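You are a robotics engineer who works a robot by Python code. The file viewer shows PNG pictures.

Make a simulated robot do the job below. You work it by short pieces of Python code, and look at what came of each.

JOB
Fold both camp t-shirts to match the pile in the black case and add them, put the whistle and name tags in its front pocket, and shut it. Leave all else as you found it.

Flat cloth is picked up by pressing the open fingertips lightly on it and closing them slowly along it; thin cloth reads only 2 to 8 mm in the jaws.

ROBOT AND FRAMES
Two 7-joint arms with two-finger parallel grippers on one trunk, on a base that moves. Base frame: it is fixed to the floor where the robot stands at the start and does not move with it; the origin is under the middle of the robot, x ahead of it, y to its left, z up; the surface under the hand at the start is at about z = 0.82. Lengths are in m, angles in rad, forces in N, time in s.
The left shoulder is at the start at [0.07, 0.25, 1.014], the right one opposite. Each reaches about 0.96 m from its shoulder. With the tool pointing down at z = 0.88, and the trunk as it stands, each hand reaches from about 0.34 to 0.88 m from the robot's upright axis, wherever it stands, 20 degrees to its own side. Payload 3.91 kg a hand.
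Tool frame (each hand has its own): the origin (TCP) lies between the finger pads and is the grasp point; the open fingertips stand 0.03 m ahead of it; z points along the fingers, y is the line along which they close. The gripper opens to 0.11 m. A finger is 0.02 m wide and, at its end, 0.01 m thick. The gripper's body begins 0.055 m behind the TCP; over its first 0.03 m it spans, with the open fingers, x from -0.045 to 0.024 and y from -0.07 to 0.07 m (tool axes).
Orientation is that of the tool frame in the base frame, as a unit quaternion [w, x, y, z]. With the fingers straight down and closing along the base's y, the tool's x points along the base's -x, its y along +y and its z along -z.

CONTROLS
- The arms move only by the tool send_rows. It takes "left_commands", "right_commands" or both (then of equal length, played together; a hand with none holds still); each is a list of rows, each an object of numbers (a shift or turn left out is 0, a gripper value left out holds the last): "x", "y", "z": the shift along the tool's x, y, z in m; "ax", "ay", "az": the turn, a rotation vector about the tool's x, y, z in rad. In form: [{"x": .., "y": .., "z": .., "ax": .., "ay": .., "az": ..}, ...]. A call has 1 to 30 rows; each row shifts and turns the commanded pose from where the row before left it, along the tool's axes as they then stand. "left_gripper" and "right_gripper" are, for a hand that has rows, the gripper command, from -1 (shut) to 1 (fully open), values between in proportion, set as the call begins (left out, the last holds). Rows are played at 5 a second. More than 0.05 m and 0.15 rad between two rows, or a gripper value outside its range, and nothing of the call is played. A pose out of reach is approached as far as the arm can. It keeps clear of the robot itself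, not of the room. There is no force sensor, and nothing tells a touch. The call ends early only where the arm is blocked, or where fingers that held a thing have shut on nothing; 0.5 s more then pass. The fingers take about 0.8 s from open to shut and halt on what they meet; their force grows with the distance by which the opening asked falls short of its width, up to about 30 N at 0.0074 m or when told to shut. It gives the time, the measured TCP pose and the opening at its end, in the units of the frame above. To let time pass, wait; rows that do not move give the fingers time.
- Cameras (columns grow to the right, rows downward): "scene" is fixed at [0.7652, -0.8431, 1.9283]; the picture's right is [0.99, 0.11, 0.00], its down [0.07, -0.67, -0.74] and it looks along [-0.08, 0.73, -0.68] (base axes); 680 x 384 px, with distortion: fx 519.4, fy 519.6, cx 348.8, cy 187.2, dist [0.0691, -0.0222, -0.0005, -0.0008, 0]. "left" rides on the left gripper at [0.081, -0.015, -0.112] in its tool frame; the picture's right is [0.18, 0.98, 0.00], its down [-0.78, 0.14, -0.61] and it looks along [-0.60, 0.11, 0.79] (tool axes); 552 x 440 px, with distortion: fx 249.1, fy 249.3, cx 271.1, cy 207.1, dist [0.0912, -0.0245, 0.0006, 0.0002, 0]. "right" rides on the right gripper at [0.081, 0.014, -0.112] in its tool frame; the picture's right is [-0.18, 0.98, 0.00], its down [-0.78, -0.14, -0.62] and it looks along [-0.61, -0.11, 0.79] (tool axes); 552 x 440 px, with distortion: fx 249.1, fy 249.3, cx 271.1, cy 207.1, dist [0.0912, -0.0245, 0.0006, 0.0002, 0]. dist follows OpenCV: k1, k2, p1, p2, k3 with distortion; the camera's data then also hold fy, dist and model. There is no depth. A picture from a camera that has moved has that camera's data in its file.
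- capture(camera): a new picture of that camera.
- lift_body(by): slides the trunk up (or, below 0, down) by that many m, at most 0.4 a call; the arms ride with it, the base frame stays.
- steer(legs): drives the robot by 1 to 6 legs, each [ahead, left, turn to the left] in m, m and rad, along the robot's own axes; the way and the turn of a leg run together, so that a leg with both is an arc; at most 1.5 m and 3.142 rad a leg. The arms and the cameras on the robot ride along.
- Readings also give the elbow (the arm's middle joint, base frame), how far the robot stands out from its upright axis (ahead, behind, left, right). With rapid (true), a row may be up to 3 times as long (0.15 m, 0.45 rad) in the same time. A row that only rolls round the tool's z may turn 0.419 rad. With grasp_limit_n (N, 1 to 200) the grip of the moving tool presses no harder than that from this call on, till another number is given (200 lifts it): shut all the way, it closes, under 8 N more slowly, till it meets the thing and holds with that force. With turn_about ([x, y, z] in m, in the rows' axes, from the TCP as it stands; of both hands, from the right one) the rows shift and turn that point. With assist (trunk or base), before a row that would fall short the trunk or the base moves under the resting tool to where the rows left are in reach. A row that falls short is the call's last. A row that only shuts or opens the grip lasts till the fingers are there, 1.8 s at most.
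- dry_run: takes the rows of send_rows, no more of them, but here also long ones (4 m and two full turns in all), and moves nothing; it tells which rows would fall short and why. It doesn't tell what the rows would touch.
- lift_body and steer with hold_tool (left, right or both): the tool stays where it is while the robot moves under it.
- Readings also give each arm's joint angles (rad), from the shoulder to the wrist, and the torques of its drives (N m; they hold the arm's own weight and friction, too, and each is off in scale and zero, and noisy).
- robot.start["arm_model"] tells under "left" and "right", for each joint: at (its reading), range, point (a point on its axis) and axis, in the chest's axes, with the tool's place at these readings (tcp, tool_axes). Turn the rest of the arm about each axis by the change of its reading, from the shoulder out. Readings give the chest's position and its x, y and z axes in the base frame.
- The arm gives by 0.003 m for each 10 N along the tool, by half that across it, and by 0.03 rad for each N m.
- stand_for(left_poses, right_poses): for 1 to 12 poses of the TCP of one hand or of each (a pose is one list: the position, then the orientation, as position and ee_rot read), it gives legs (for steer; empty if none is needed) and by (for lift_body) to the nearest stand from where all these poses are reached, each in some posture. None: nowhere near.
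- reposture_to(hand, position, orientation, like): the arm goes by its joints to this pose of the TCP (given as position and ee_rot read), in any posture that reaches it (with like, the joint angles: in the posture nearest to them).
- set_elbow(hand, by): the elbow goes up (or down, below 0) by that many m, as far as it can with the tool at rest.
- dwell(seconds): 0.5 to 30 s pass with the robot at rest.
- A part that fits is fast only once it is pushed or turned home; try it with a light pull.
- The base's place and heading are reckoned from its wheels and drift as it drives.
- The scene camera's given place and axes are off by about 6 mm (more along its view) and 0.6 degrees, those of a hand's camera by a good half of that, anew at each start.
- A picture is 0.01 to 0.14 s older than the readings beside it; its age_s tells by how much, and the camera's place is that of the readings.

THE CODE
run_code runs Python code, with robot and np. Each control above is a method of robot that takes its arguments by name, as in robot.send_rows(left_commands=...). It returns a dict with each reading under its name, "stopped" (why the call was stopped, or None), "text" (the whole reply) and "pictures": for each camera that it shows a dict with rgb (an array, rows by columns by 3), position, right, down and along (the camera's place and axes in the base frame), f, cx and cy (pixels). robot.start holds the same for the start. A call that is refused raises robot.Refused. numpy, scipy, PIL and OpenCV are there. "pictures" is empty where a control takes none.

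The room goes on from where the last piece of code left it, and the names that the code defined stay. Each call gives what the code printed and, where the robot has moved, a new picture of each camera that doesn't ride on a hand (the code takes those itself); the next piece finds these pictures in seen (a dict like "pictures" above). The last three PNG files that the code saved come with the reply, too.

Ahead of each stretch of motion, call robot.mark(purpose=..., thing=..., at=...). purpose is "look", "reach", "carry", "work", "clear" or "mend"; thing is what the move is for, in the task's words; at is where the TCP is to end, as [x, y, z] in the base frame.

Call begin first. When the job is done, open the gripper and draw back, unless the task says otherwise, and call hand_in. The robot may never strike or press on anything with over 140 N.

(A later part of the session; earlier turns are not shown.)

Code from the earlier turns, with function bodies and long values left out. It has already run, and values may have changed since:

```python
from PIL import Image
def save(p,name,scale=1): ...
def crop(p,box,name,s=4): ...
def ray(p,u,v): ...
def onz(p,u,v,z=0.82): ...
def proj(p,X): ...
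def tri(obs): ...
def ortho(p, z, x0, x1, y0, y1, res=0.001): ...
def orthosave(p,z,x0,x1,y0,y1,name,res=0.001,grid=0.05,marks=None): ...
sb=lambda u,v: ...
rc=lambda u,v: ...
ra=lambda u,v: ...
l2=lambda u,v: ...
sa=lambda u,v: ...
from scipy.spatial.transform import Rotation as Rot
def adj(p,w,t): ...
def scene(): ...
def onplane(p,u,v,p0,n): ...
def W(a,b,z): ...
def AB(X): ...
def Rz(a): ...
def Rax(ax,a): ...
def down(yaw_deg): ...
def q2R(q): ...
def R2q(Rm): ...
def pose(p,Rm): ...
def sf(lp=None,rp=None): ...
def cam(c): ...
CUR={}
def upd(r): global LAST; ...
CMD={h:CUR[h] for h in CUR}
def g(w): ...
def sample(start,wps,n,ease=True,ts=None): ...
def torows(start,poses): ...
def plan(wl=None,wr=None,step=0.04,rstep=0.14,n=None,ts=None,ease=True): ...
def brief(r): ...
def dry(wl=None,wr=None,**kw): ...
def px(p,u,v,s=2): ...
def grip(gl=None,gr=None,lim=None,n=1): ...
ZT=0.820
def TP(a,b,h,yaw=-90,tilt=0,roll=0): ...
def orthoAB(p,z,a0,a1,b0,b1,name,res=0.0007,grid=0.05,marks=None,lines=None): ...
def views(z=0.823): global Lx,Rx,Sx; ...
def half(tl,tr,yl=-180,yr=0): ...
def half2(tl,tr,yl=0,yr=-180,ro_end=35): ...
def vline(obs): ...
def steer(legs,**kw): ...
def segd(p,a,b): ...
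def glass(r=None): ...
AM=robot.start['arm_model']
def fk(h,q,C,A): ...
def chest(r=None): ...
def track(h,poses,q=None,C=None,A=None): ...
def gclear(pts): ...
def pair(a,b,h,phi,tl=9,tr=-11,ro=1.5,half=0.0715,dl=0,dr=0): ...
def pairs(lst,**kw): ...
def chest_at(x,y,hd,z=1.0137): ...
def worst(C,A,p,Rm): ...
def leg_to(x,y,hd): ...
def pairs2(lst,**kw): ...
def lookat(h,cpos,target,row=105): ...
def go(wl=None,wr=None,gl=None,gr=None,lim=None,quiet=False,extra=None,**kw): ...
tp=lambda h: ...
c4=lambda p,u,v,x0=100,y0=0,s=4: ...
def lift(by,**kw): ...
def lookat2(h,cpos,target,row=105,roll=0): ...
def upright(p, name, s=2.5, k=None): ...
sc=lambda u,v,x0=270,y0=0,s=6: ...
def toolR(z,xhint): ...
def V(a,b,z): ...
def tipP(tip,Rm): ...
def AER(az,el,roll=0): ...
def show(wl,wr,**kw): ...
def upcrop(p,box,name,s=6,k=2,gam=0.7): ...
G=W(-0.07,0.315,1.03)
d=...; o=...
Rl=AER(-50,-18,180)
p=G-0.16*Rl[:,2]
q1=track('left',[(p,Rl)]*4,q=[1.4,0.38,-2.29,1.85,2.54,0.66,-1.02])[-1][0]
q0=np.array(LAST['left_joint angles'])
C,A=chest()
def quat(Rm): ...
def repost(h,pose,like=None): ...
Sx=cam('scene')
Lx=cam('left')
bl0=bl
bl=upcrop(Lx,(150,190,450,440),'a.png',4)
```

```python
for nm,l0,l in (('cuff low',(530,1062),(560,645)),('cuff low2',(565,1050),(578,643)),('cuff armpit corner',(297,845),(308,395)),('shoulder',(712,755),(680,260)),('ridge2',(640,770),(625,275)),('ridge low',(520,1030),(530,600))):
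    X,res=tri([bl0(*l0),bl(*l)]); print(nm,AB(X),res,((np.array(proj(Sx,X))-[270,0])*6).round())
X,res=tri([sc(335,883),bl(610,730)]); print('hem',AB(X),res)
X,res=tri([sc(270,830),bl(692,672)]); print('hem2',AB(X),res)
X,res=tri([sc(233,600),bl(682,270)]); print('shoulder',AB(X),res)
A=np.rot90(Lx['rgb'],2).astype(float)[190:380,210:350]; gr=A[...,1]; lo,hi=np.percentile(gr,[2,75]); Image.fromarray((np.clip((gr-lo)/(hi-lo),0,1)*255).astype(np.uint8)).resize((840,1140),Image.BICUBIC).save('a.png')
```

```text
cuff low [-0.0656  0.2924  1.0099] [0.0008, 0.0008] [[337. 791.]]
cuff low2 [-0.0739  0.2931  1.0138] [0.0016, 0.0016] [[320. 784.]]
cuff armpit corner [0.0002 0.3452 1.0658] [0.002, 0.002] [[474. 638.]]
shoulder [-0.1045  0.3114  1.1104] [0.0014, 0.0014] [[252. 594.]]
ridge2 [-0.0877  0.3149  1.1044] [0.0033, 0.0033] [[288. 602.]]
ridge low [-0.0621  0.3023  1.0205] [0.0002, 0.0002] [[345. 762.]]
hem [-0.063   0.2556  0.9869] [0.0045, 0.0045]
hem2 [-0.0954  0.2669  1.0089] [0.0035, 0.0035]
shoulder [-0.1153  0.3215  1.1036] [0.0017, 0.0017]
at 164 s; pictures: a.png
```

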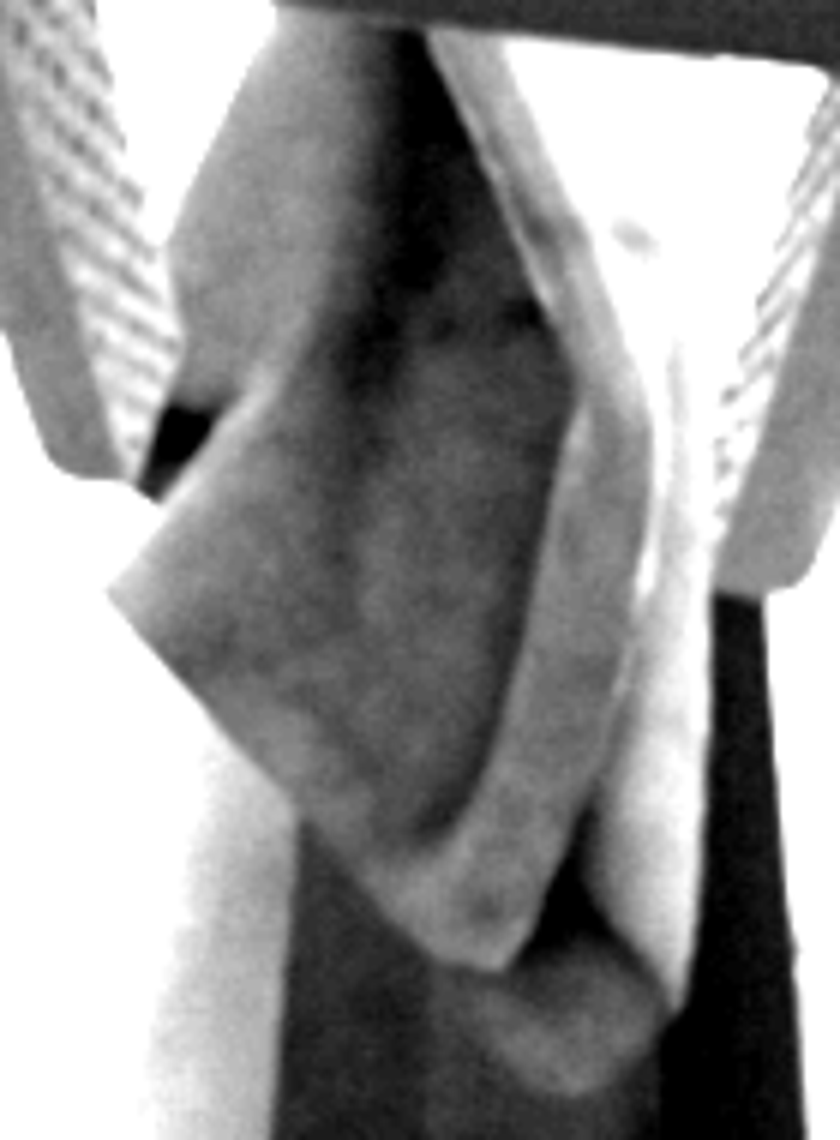

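```python
pr=tipP(W(-0.05,0.30,1.54),AER(45,-68,178))
dry(None,[pr],n=10)
robot.mark(purpose='work',thing='teal camp t-shirt (turn it to present the cuff)',at=pr[0].tolist())
r=go(None,[pr],n=13)
import time; time.sleep(2.0)
Sx=cam('scene'); Lx=cam('left'); Rx=cam('right')
crop(Sx,(270,0,400,190),'c.png',6); bl=upcrop(Lx,(150,190,450,440),'a.png',4)
```

```text
12 rows: every row is in reach
t 166.7 stopped None
  left ab [-0.167   0.4317  1.0798] err [0.0008 0.0002 0.0004] rot 0.004 w 0.0594 j [1.484, 0.848, -2.419, 2.391, 2.323, 0.862, -1.15] elb [0.3651, 0.967, 1.336]
  right ab [-0.059   0.2939  1.568 ] err [-0.0012  0.0018  0.0002] rot 0.007 w 0.0026 j [2.114, 0.459, -1.267, 1.621, 1.925, -1.712, 0.49] elb [0.475, 0.021, 1.57]
at 168 s; pictures: scene, c.png, a.png
```

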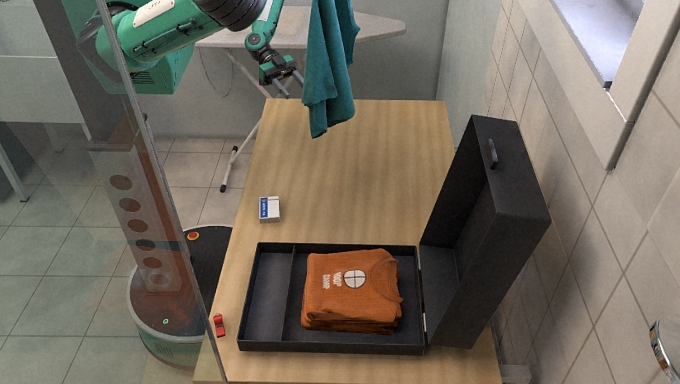

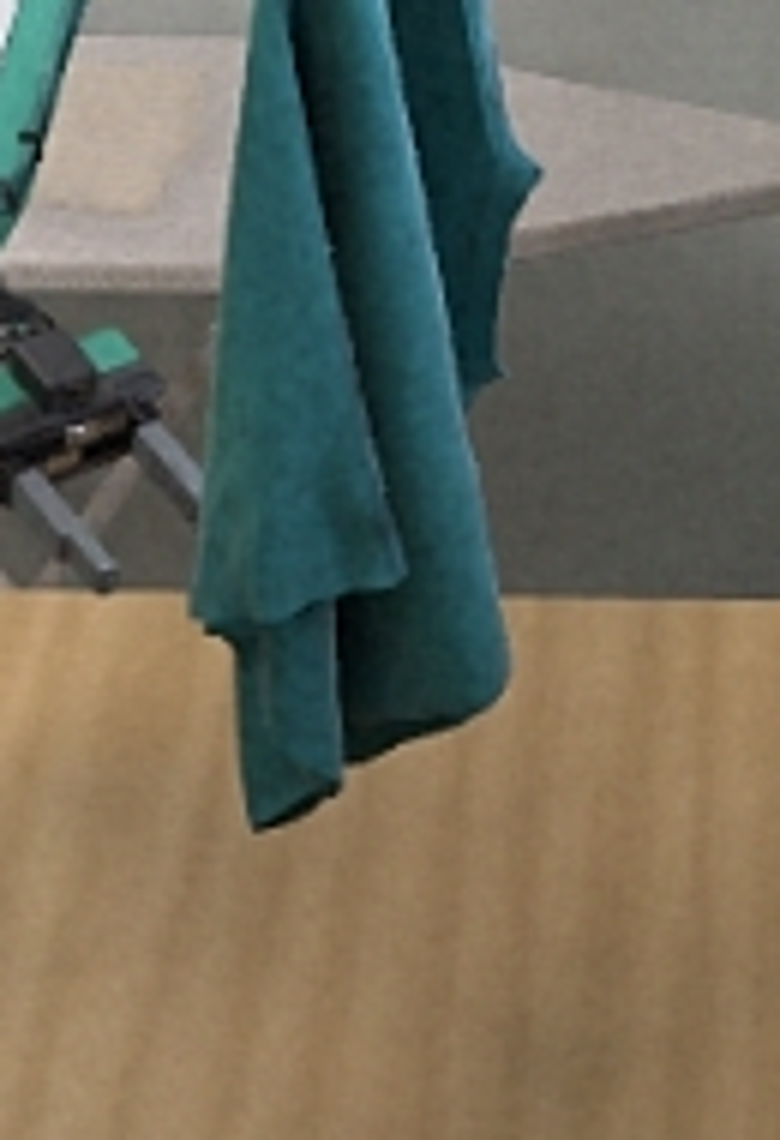

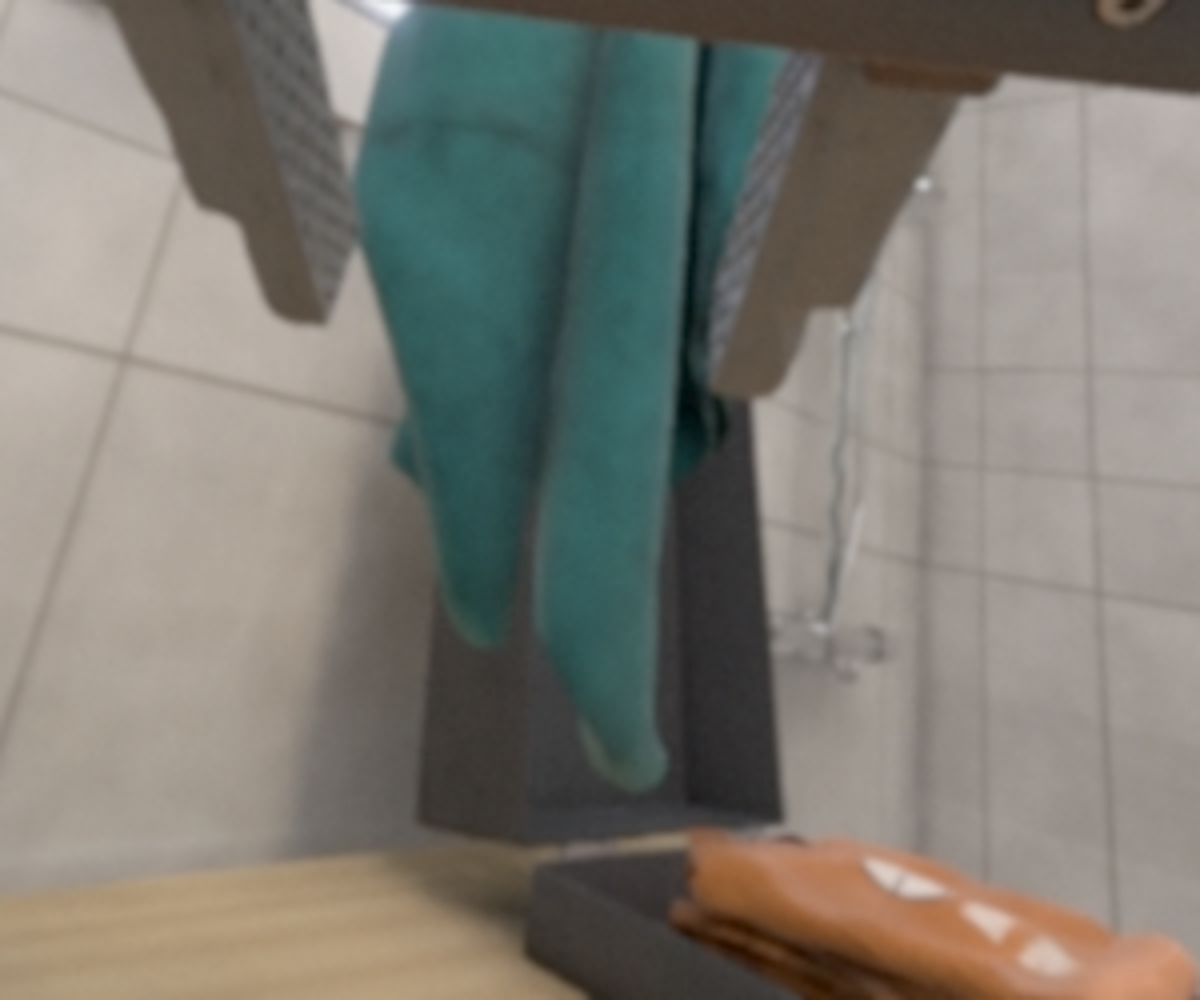

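```python
Sx=cam('scene'); Lx=cam('left'); Rx=cam('right')
crop(Sx,(270,0,400,190),'c.png',6); bl=upcrop(Lx,(150,190,450,440),'a.png',4)
o,d=ray(*bl(485,648))
for t in np.arange(0.2,0.36,0.02):
    X=o+t*d; print(round(t,2),AB(X),((np.array(proj(Sx,X))-[270,0])*6).round())
X,res=tri([sc(257,832),bl(640,790)]); print('hem',AB(X),res)
```

```text
0.2 [-0.1245  0.381   1.0169] [[232. 675.]]
0.22 [-0.1107  0.3667  1.0149] [[257. 694.]]
0.24 [-0.0968  0.3524  1.0129] [[282. 715.]]
0.26 [-0.083   0.3381  1.0109] [[308. 735.]]
0.28 [-0.0691  0.3238  1.0089] [[334. 755.]]
0.3 [-0.0553  0.3095  1.0069] [[360. 776.]]
0.32 [-0.0414  0.2952  1.0049] [[386. 797.]]
0.34 [-0.0276  0.2809  1.0028] [[413. 818.]]
hem [-0.1047  0.2968  0.9851] [0.0039, 0.0039]
at 168 s; pictures: c.png, a.png
```

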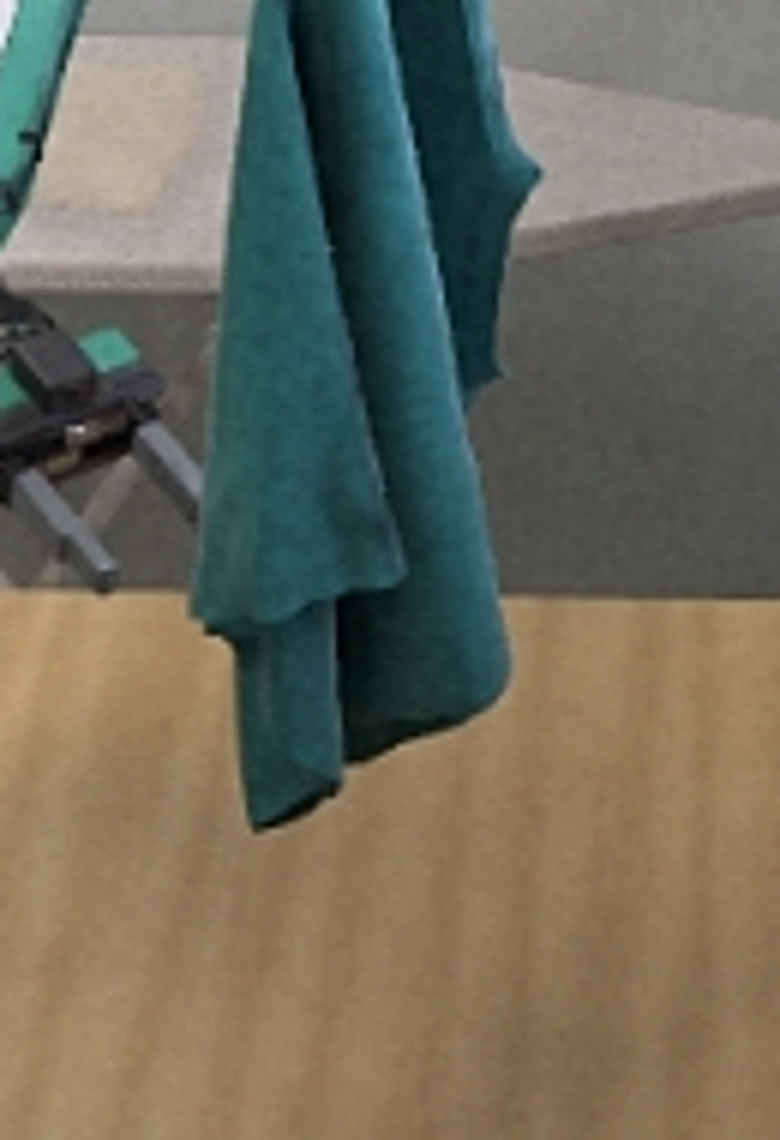

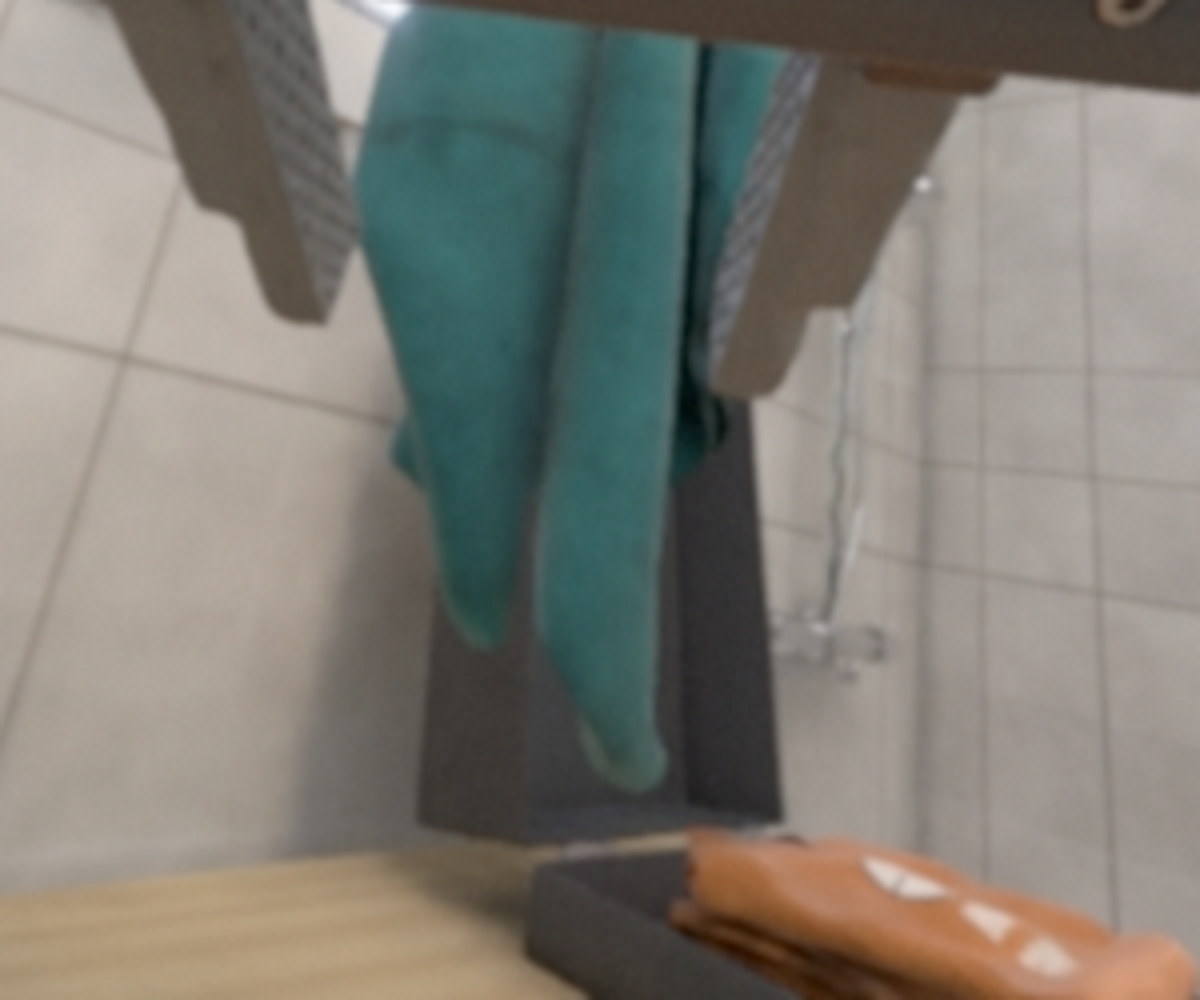

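```python
G=W(-0.065,0.331,1.038); Rl=AER(-64,-16,180)
robot.mark(purpose='reach',thing='teal camp t-shirt (second sleeve cuff)',at=G.tolist())
r=go([(G-0.075*Rl[:,2],Rl)],None,gl=0.04,n=6)
bl0=bl
Sx=cam('scene'); Lx=cam('left')
crop(Sx,(270,0,400,190),'c.png',6); bl=upcrop(Lx,(150,190,450,440),'a.png',4)
```

```text
t 169.6 stopped None
  left ab [-0.0965  0.3963  1.0586] err [ 0.0001  0.0005 -0.0001] rot 0.004 w 0.0413 j [1.295, 0.859, -2.059, 2.103, 2.053, 0.351, -0.934] elb [0.3541, 0.967, 1.2909]
  right ab [-0.0593  0.2943  1.568 ] err [-0.0015  0.0021  0.0002] rot 0.002 w 0.0026 j [2.112, 0.459, -1.265, 1.621, 1.927, -1.712, 0.489] elb [0.4749, 0.021, 1.5691]
at 170 s; pictures: scene, c.png, a.png
```

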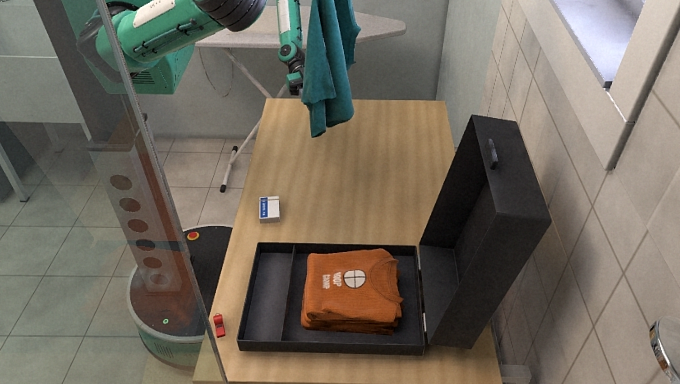

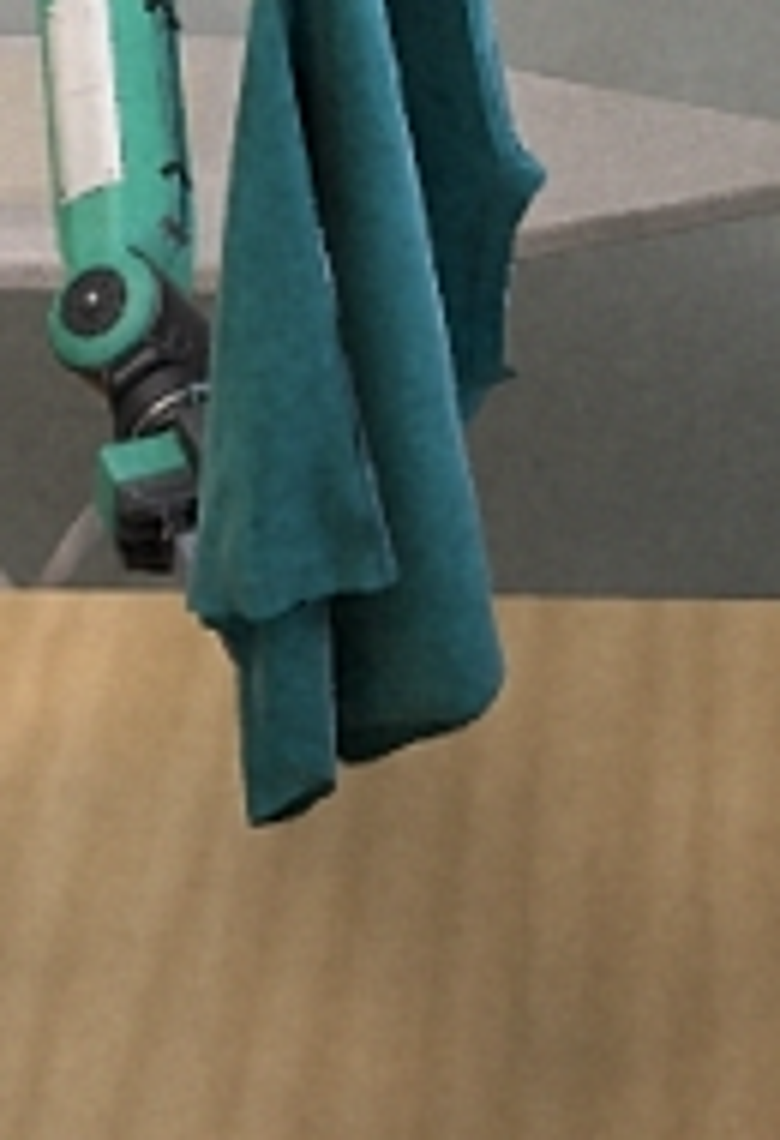

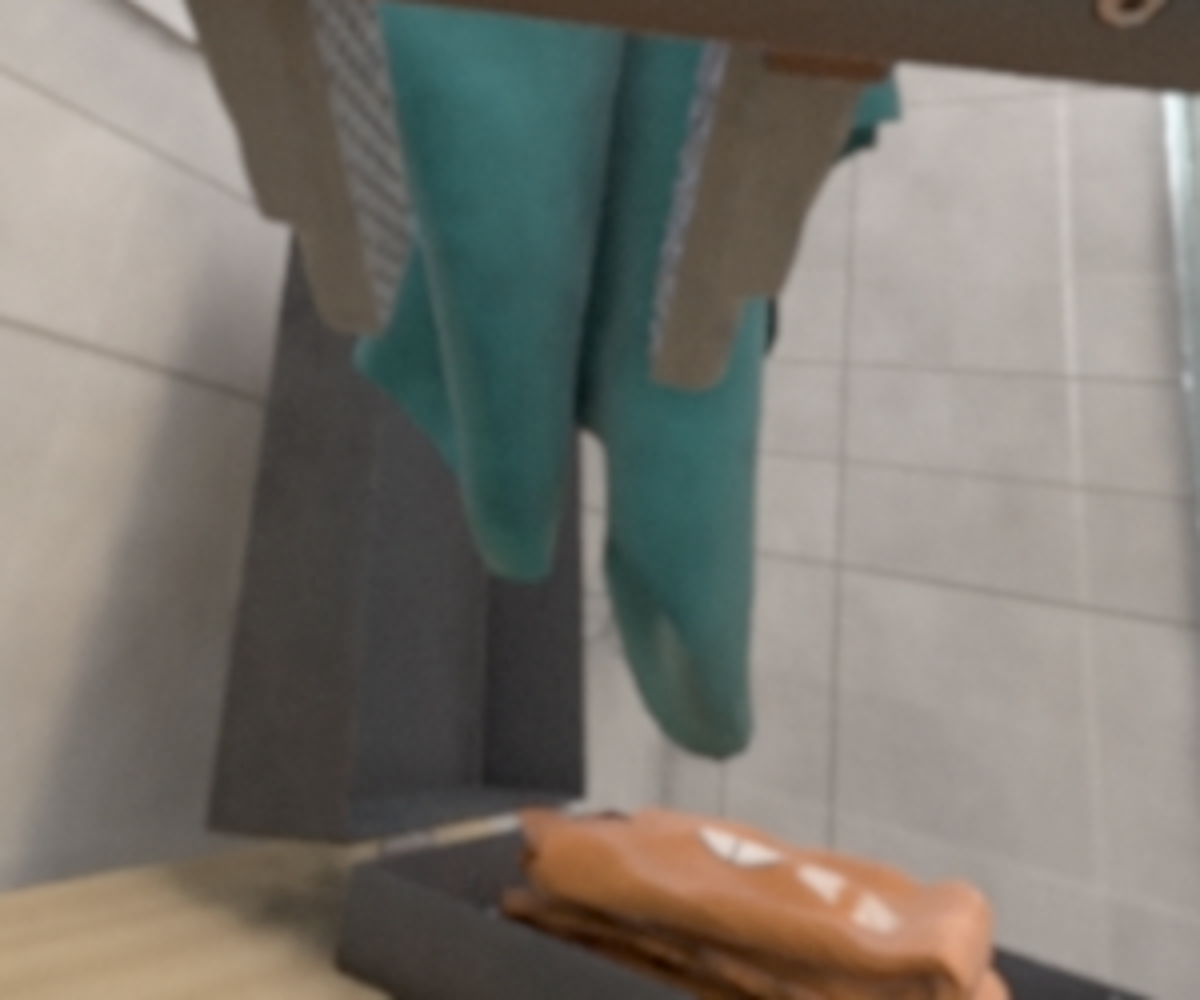

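```python
X,res=tri([bl0(485,648),bl(522,580)]); print('tip',AB(X),res, 'tool',Rl.T@(X-G))
X2,res=tri([bl0(640,790),bl(722,758)]); print('hem',AB(X2),res,Rl.T@(X2-G))
from PIL import ImageDraw
Lx=cam('left'); bl=upcrop(Lx,(150,190,450,440),'a.png',4)
def toup(X): 
    u,v=np.ravel(proj(Lx,X)); return ((551-u-150+.5)*4,(439-v-190+.5)*4)
im=Image.open('a.png'); dr=ImageDraw.Draw(im)
for sy in (-1,1):
    for zz,col in ((0.03,'red'),(0.0,'yellow')):
        pts=[toup(G+Rl@V(x,sy*y,zz)) for x,y in ((-.01,.0205),(.01,.0205),(.01,.0305),(-.01,.0305),(-.01,.0205))]; dr.line(pts,fill=col,width=2)
im.save('a.png')
```

```text
tip [-0.0637  0.3186  1.0089] [0.0009, 0.0009] tool [ 0.0247 -0.0043  0.0193]
hem [-0.0978  0.2932  0.9861] [0.0004, 0.0004] [ 0.0445 -0.0461  0.0331]
at 170 s; pictures: a.png
```

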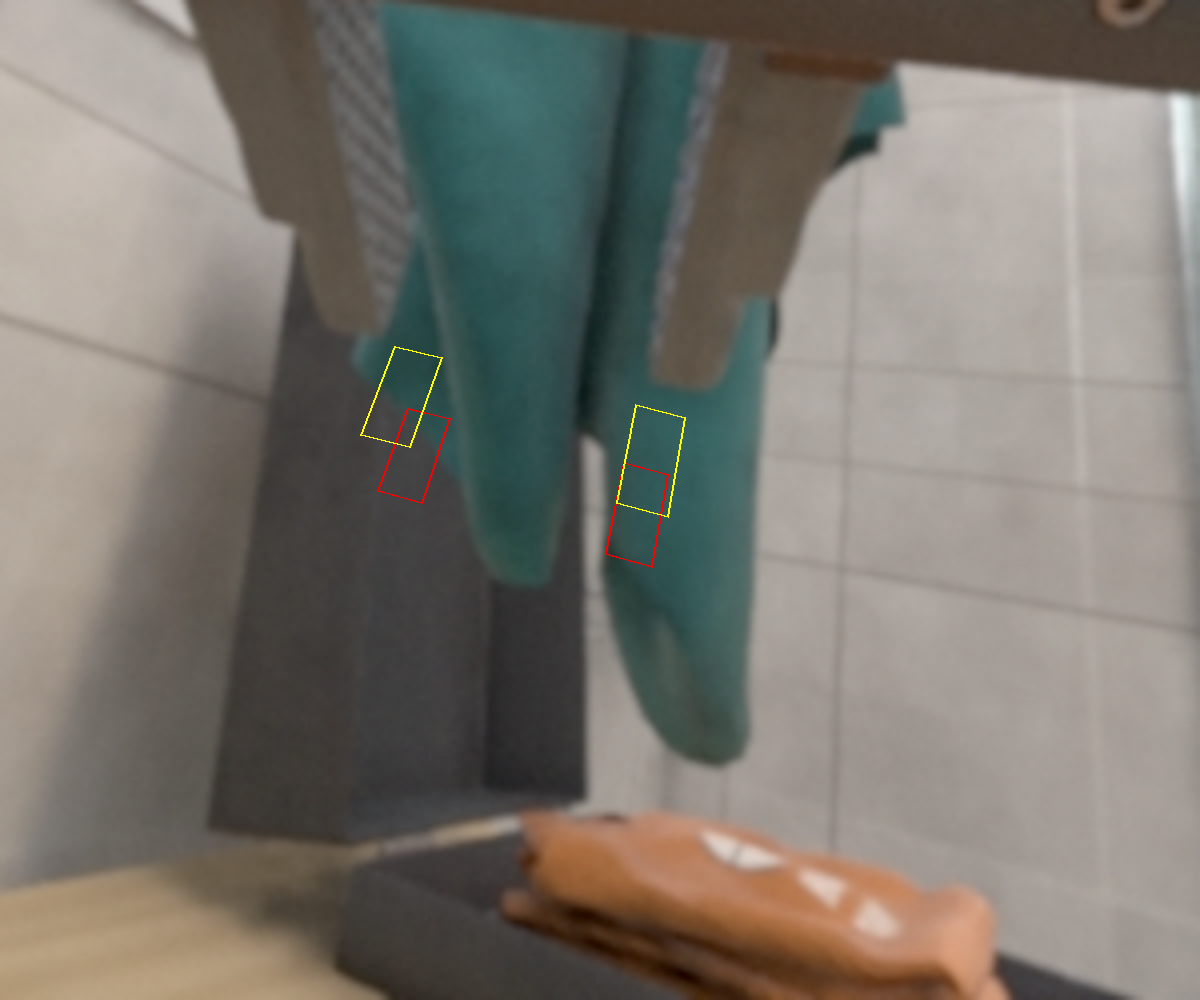

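```python
G2=G+Rl@V(0.002,0.005,0.002)
robot.mark(purpose='reach',thing='teal camp t-shirt (second sleeve cuff)',at=G2.tolist())
r=go([(G2-0.04*Rl[:,2],Rl),(G2,Rl)],None,n=5,quiet=True)
grip(0,None,lim=30)
Sx=cam('scene'); Lx=cam('left')
crop(Sx,(270,0,400,190),'c.png',6); bl=upcrop(Lx,(150,190,450,440),'a.png',4)
```

```text
t 171.9 stopped None
  left ab [-0.0593  0.3319  1.0364] err [ 0.0004 -0.      0.0005] rot 0.003 w 0.0026 j [1.283, 0.649, -2.046, 1.941, 2.154, 0.394, -0.948] elb [0.4109, 0.9071, 1.2731]
  right ab [-0.0593  0.2938  1.5681] err [-0.0015  0.0016  0.0003] rot 0.002 w 0.0026 j [2.112, 0.459, -1.265, 1.623, 1.927, -1.712, 0.489] elb [0.4749, 0.021, 1.5691]
at 172 s; pictures: scene, c.png, a.png
```

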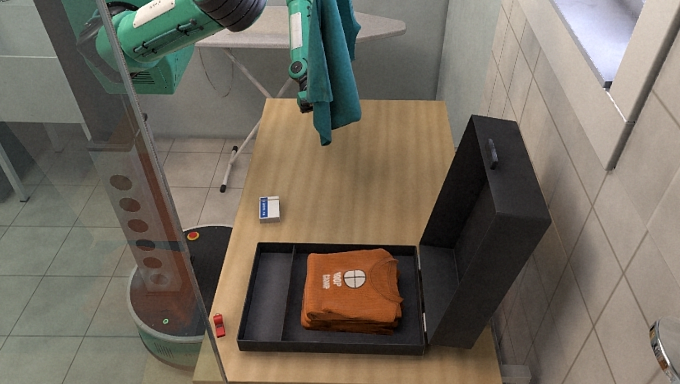

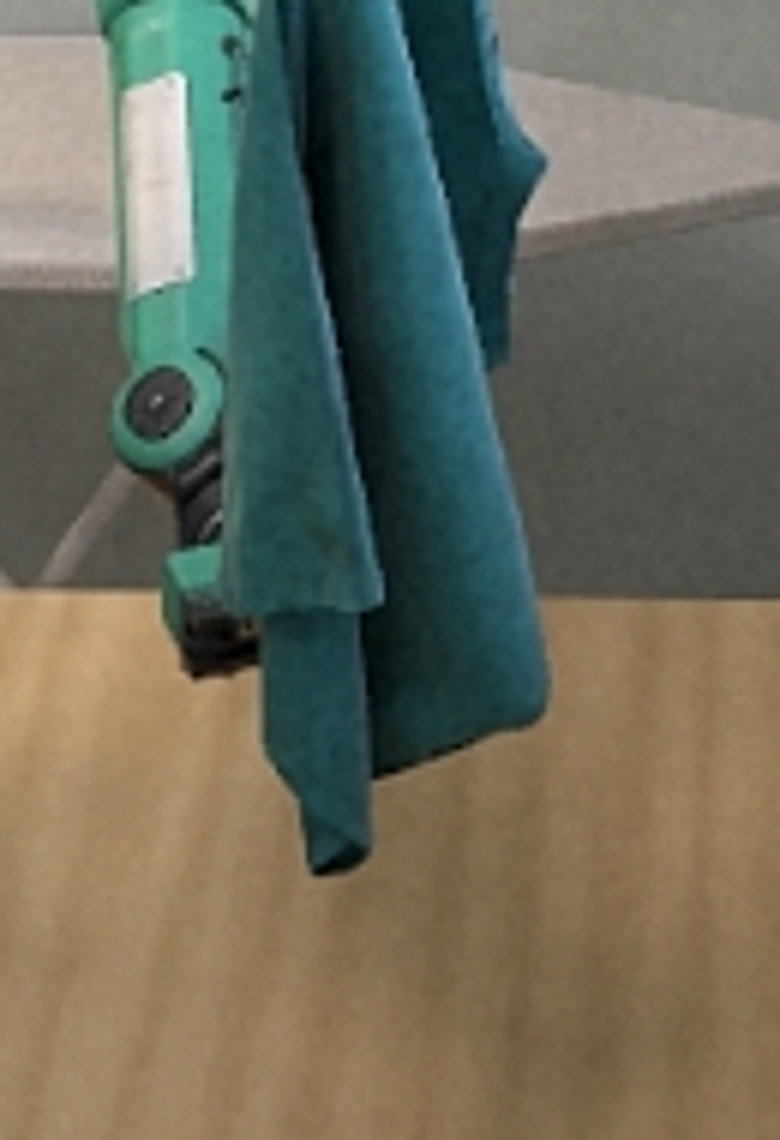

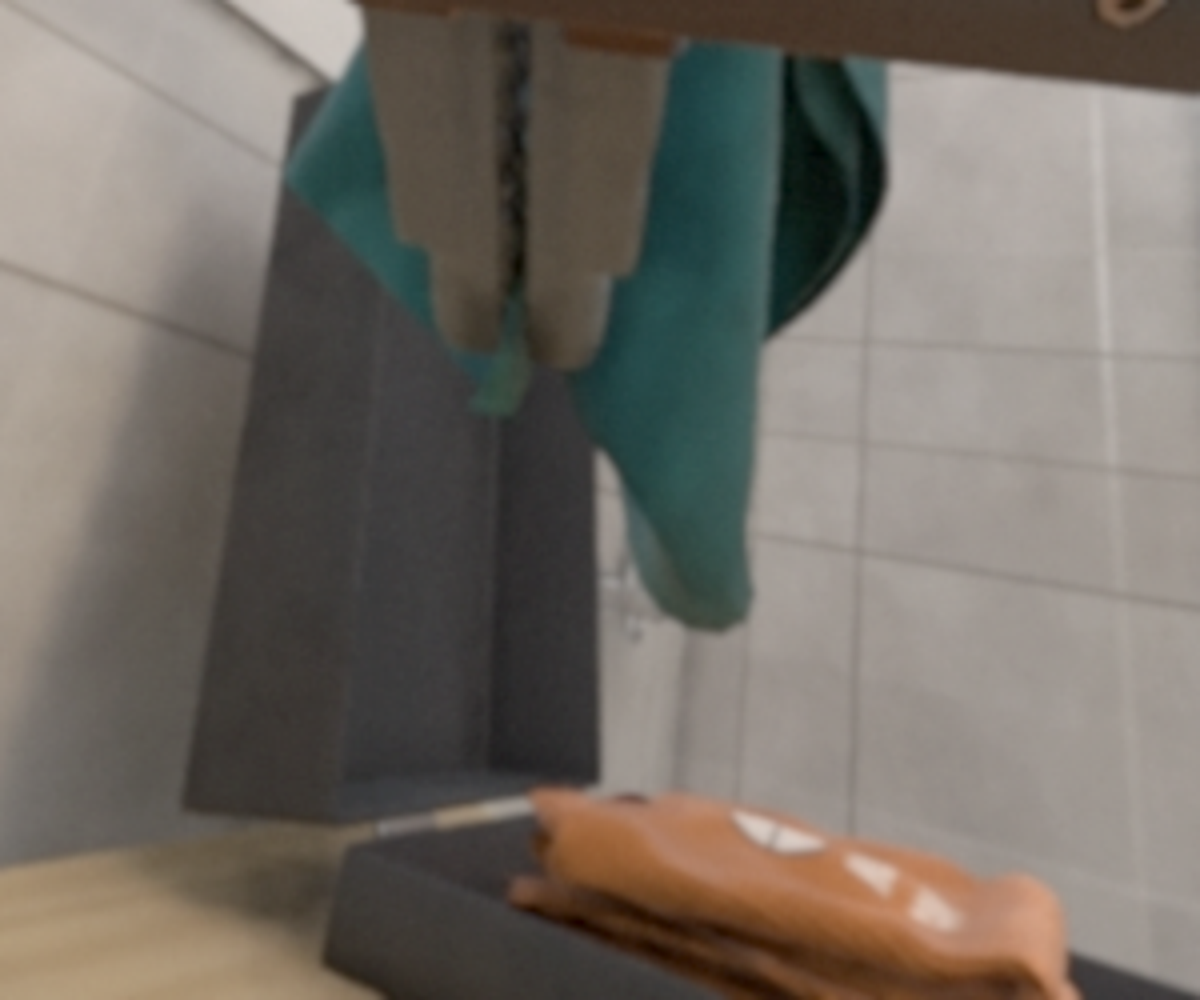

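```python
print(AB(CUR['left'][0]+0.02*CUR['left'][1][:,2]),AB(CUR['right'][0]+0.03*CUR['right'][1][:,2]))
def slerp(R0,R1,s): return R0@Rot.from_rotvec(s*Rot.from_matrix(R0.T@R1).as_rotvec()).as_matrix()
Lend=TP(0.245,0.29,0.47,-170,-42,0); Rend=TP(-0.245,0.29,0.47,0,-12,0)
Rm_=slerp(CMD['left'][1],Lend[1],0.5); print(Rm_.round(2))
Lmid=tipP(W(0.14,0.34,ZT+0.29),Rm_); Rmid=tipP(W(-0.16,0.29,ZT+0.64),slerp(CMD['right'][1],Rend[1],0.5))
show([Lmid,Lend],[Rmid,Rend])
def spacing(wl,wr,**kw):
    poses,rows=plan(wl,wr,**kw); return np.array([np.linalg.norm(l[0]+0.02*l[1][:,2]-r_[0]-0.03*r_[1][:,2]) for l,r_ in zip(poses['left'],poses['right'])]).round(3)
print(spacing([Lmid,Lend],[Rmid,Rend]))
```

```text
[-0.0509  0.3146  1.0309] [-0.0514  0.3017  1.5403]
[[ 0.51  0.77  0.38]
 [ 0.82 -0.3  -0.49]
 [-0.27  0.56 -0.78]]
  left [ 1.76  0.45 -2.27  1.64  2.15 -0.1  -1.13] elb [0.47 0.84 1.43] res 0.000
  left [ 2.01  0.13 -2.36  1.34  1.94 -0.55 -1.42] elb [0.48 0.72 1.53] res 0.000
  left [ 2.13 -0.11 -2.4   1.11  1.8  -0.78 -1.76] elb [0.46 0.62 1.57] res 0.000
  right [ 2.16  0.53 -1.32  1.94  1.99 -1.68  1.04] elb [ 0.46 -0.    1.58] res 0.000
  right [ 2.16  0.51 -1.42  2.23  2.   -1.57  1.56] elb [0.46 0.   1.58] res 0.000
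  right [ 2.11  0.43 -1.56  2.39  1.88 -1.45  1.94] elb [0.48 0.03 1.57] res 0.000
  glass 0.321
22 rows: every row is in reach
[0.504 0.497 0.49  0.483 0.477 0.471 0.466 0.462 0.458 0.455 0.452 0.451
 0.449 0.449 0.45  0.453 0.456 0.461 0.466 0.472 0.478 0.483]
at 176 s; pictures: scene
```

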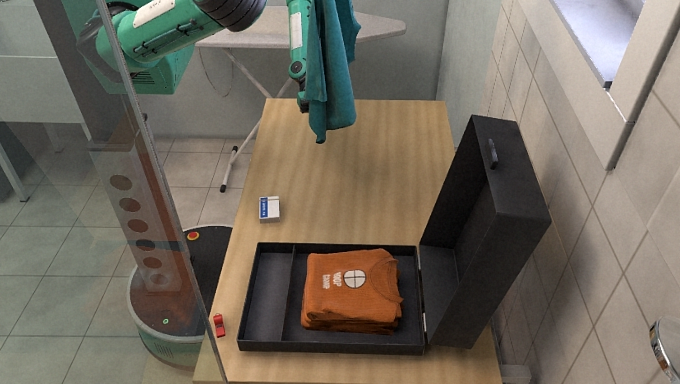

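```python
print(robot.start['left_joint angles'],robot.start['right_joint angles'])
C0,A0=chest(); Cw=C0.copy(); Cw[2]=1.014
for h,aa,bb in (('left',0.22,0.5),('left',-0.22,0.5),('right',0.15,0.25),('right',-0.15,0.25)):
    for q0 in ([1.5,0.5,-1.5,1.6,1.8,-1.4,0],[1.5,0.5,-1.5,1.6,-1.3,1.4,0]):
        s=''
        for yaw in (-180,-90,0,90):
            q=list(q0); best=None
            for j7 in (-2,0,2):
                q[6]=j7; o=track(h,[TP(aa,bb,0.0,yaw,-10 if aa>0 else 5,0)]*5,q=q,C=Cw,A=A0)[-1]
                if np.sign(o[0][5])==np.sign(q0[5]) and (best is None or o[2]<best[2]): best=o
            s+=' yaw%d: %s r%.3f'%(yaw,best[0][4:].round(1),best[2]) if best else ' none'
        print(h,aa,s)
```

```text
[2.473, 0.209, -2.388, 0.77, 2.538, -1.885, 0.347] [2.864, 0.457, -2.049, 1.484, -0.489, 1.908, -2.224]
left 0.22  yaw-180: [ 1.5 -1.5 -2.5] r0.000 yaw-90: [ 1.6 -1.4 -0.9] r0.000 yaw0: [ 1.6 -1.4  0.7] r0.000 yaw90: [ 1.6 -1.4  2.2] r0.000
left 0.22  yaw-180: [-1.5  1.3  0.7] r0.000 yaw-90: [-1.6  1.4  2.2] r0.000 yaw0: [-1.7  1.5 -2.5] r0.000 yaw90: [-1.6  1.4 -0.9] r0.000
left -0.22  yaw-180: [ 1.7 -1.6 -1.6] r0.000 yaw-90: [ 1.8 -1.5 -0. ] r0.000 yaw0: [ 1.7 -1.6  1.6] r0.000 yaw90: [ 1.9 -1.2  3. ] r0.015
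left -0.22  yaw-180: [-1.4  1.6  1.6] r0.000 yaw-90: [-1.3  1.2  3. ] r0.014 yaw0: [-1.4  1.5 -1.6] r0.000 yaw90: [-1.4  1.7  0. ] r0.000
right 0.15  yaw-180: [ 1.4 -1.5 -2.2] r0.000 yaw-90: [ 1.5 -1.4  2.5] r0.000 yaw0: [ 1.6 -1.4  0.9] r0.000 yaw90: [ 1.5 -1.5 -0.6] r0.000
right 0.15  yaw-180: [-1.5  1.3  0.9] r0.000 yaw-90: [-1.6  1.4 -0.6] r0.000 yaw0: [-1.7  1.5 -2.2] r0.000 yaw90: [-1.6  1.4  2.5] r0.000
right -0.15  yaw-180: [ 1.7 -1.6 -1.6] r0.000 yaw-90: [ 1.9 -1.2  3. ] r0.005 yaw0: [ 1.7 -1.6  1.5] r0.000 yaw90: [ 1.7 -1.7 -0. ] r0.000
right -0.15  yaw-180: [-1.4  1.5  1.5] r0.000 yaw-90: [-1.5  1.7 -0. ] r0.000 yaw0: [-1.4  1.5 -1.6] r0.000 yaw90: [-1.2  1.2  3. ] r0.004
at 176 s; pictures: none, as the robot has not moved
```

```python
Lend=TP(0.255,0.29,0.47,-170,-42,0); Rend=TP(-0.245,0.29,0.47,0,-12,0)
robot.mark(purpose='work',thing='teal camp t-shirt (spread it by the cuffs)',at=Lend[0].tolist())
r=go([Lmid,Lend],[Rmid,Rend],n=24)
time.sleep(1.0)
Sx=cam('scene'); Lx=cam('left'); Rx=cam('right')
crop(Sx,(200,0,500,220),'c.png',4); save(Lx,'a.png',2); save(Rx,'b.png',2)
```

```text
t 181.8 stopped None
  left ab [0.2353 0.29   1.3128] err [0.0004 0.0001 0.0005] rot 0.004 w 0.0026 j [2.032, -0.035, -2.192, 1.084, 1.593, -0.908, -1.763] elb [0.4789, 0.653, 1.5421]
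  right ab [-0.2513  0.292   1.3193] err [-0.0002  0.002  -0.    ] rot 0.004 w 0.0026 j [2.124, 0.414, -1.562, 2.391, 1.892, -1.447, 1.955] elb [0.4811, 0.0392, 1.572]
at 182 s; pictures: scene, c.png, a.png, b.png
```

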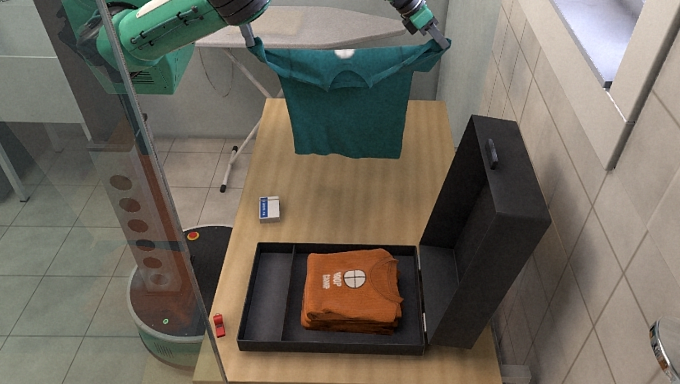

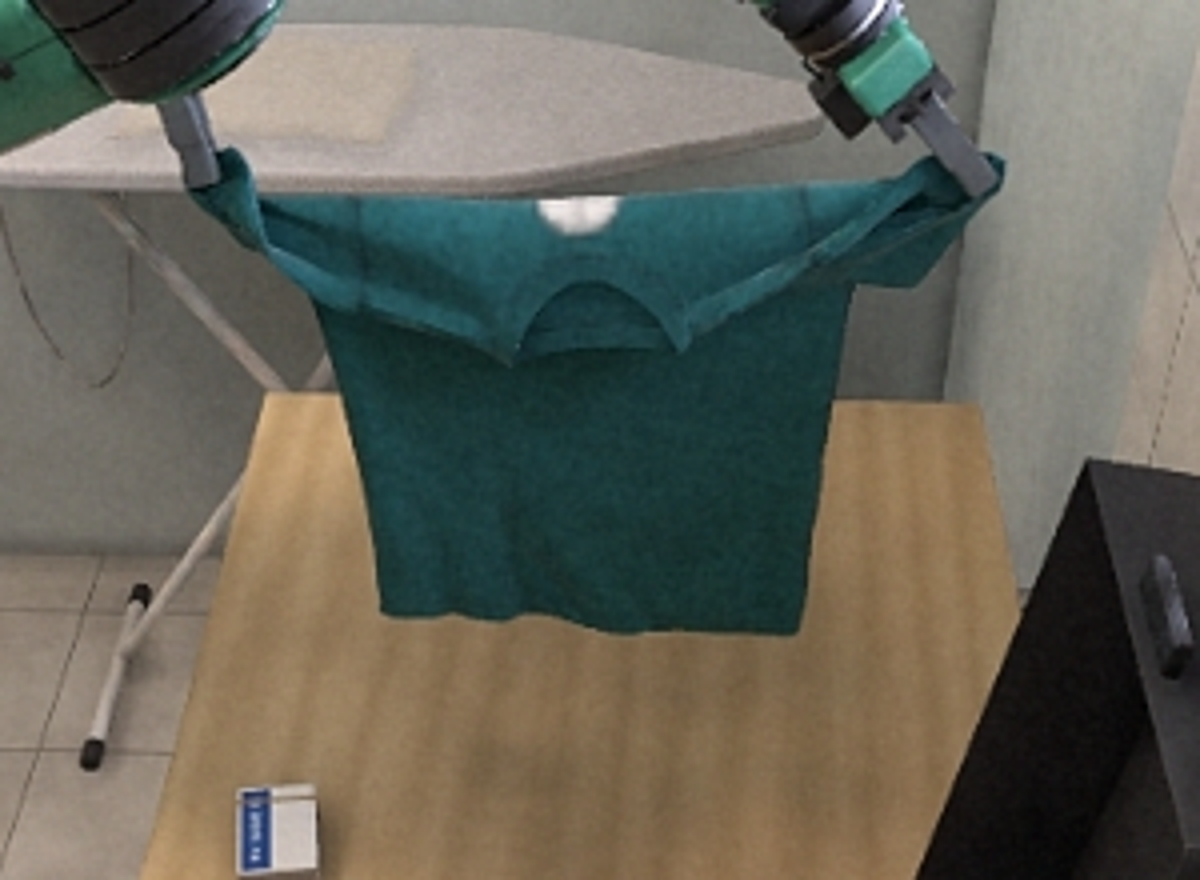

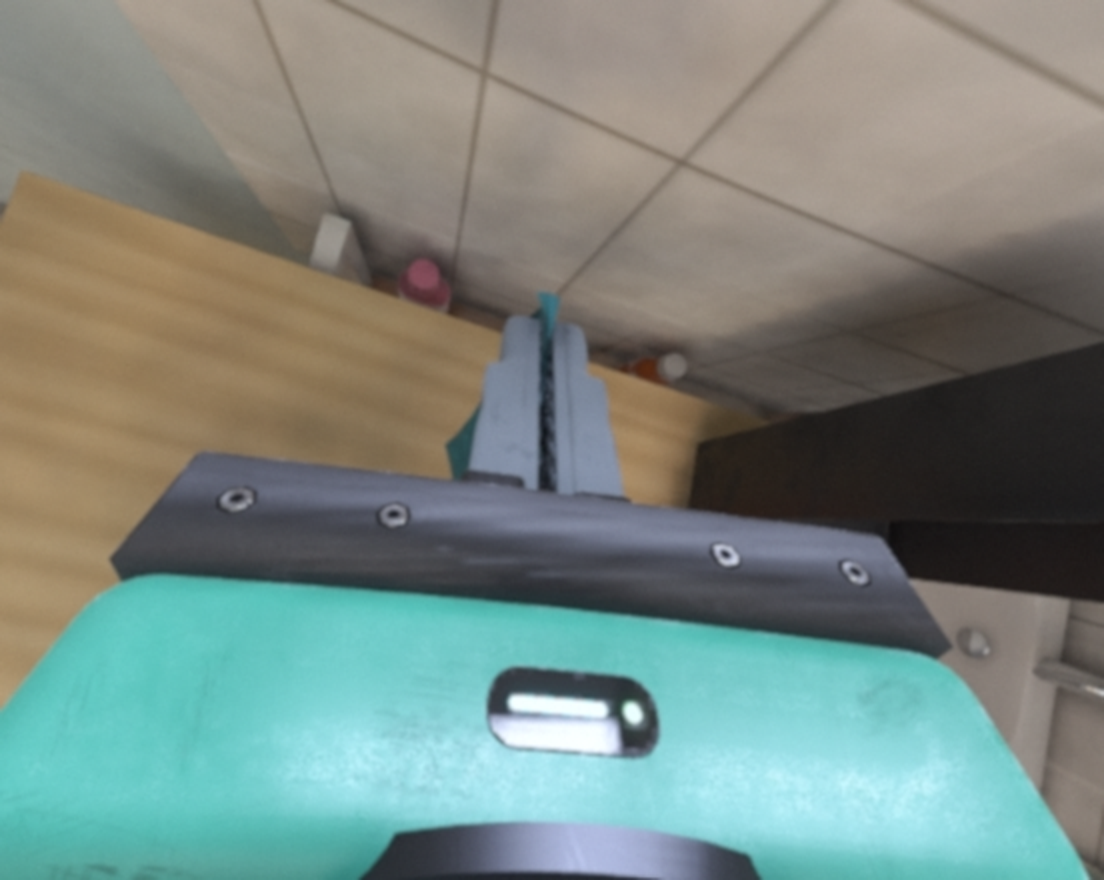

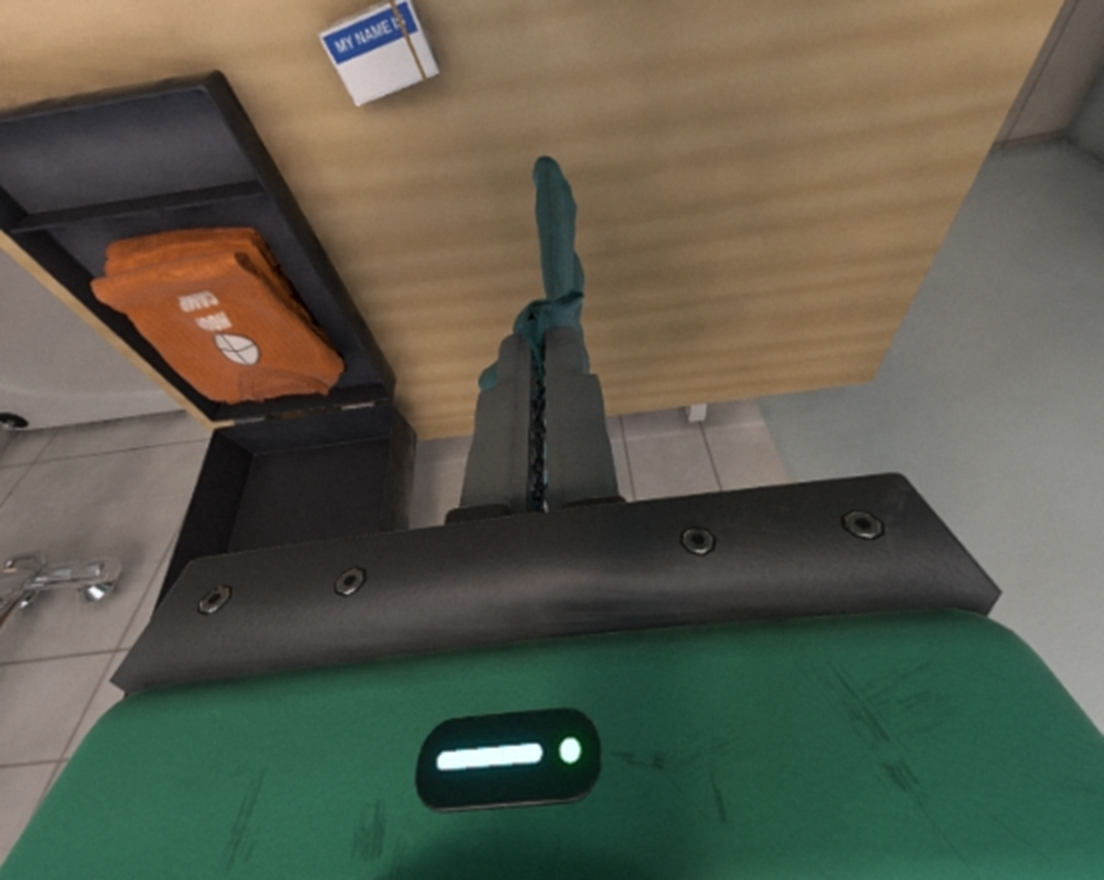

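```python
def lay_wp(L):
    return [TP(al,b,h,yl,tl,ro) for b,h,al,ar,yl,tl,tr,ro in L],[TP(ar,b,h,0,tr,ro) for b,h,al,ar,yl,tl,tr,ro in L]
L=[(0.215,0.43,0.25,-0.25,-170,-45,-12,-6),(0.25,0.365,0.25,-0.25,-172,-44,-14,-10),(0.36,0.24,0.252,-0.25,-176,-40,-18,-18),(0.49,0.11,0.256,-0.25,-180,-36,-20,-26),(0.60,0.016,0.26,-0.25,-180,-34,-20,-32)]
wl,wr=lay_wp(L); show(wl,wr); print(spacing(wl,wr))
```

```text
left [ 1.84  0.01 -2.34  1.18  1.29 -0.55 -1.37] elb [0.51 0.67 1.47] res 0.000
  left [ 1.58  0.24 -2.57  1.06  1.17  0.01 -1.4 ] elb [0.5  0.77 1.36] res 0.008
  left [ 1.25  0.29 -2.57  0.53  0.66  0.45 -0.93] elb [0.47 0.79 1.24] res 0.000
  right [ 1.88  0.09 -1.92  2.37  1.48 -1.49  2.22] elb [0.54 0.17 1.49] res 0.000
  right [ 1.34 -0.4  -2.11  1.59  1.26 -1.7   2.07] elb [0.49 0.36 1.28] res 0.025
  right [ 0.59 -0.4  -1.77  0.81  0.36 -1.92  1.48] elb [0.34 0.35 1.07] res 0.183
  glass 0.304
21 rows: left hand would fall short: row 19, 20, 21 (row 19: joint 7 at its end (1 is at the shoulder); short by 0.004 m and 0.0 rad; another posture of the arm reaches the last pose; with assist the robot looks for a place from which the rows are in reach)
right hand would fall short: row 3, 4, 16, 17, 18, 19, 20, 21 (row 3: joint 4 at its end (1 is at the shoulder); short by 0.005 m and 0.0 rad; no clear posture reaches the last pose from here; it does with the base 0.0 m ahead and 0.2 to the left; with assist the robot looks for a place from which the rows are in reach)
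[0.493 0.493 0.493 0.493 0.493 0.493 0.494 0.494 0.495 0.495 0.496 0.497
 0.498 0.499 0.5   0.501 0.502 0.503 0.503 0.504 0.504]
at 182 s; pictures: scene
```

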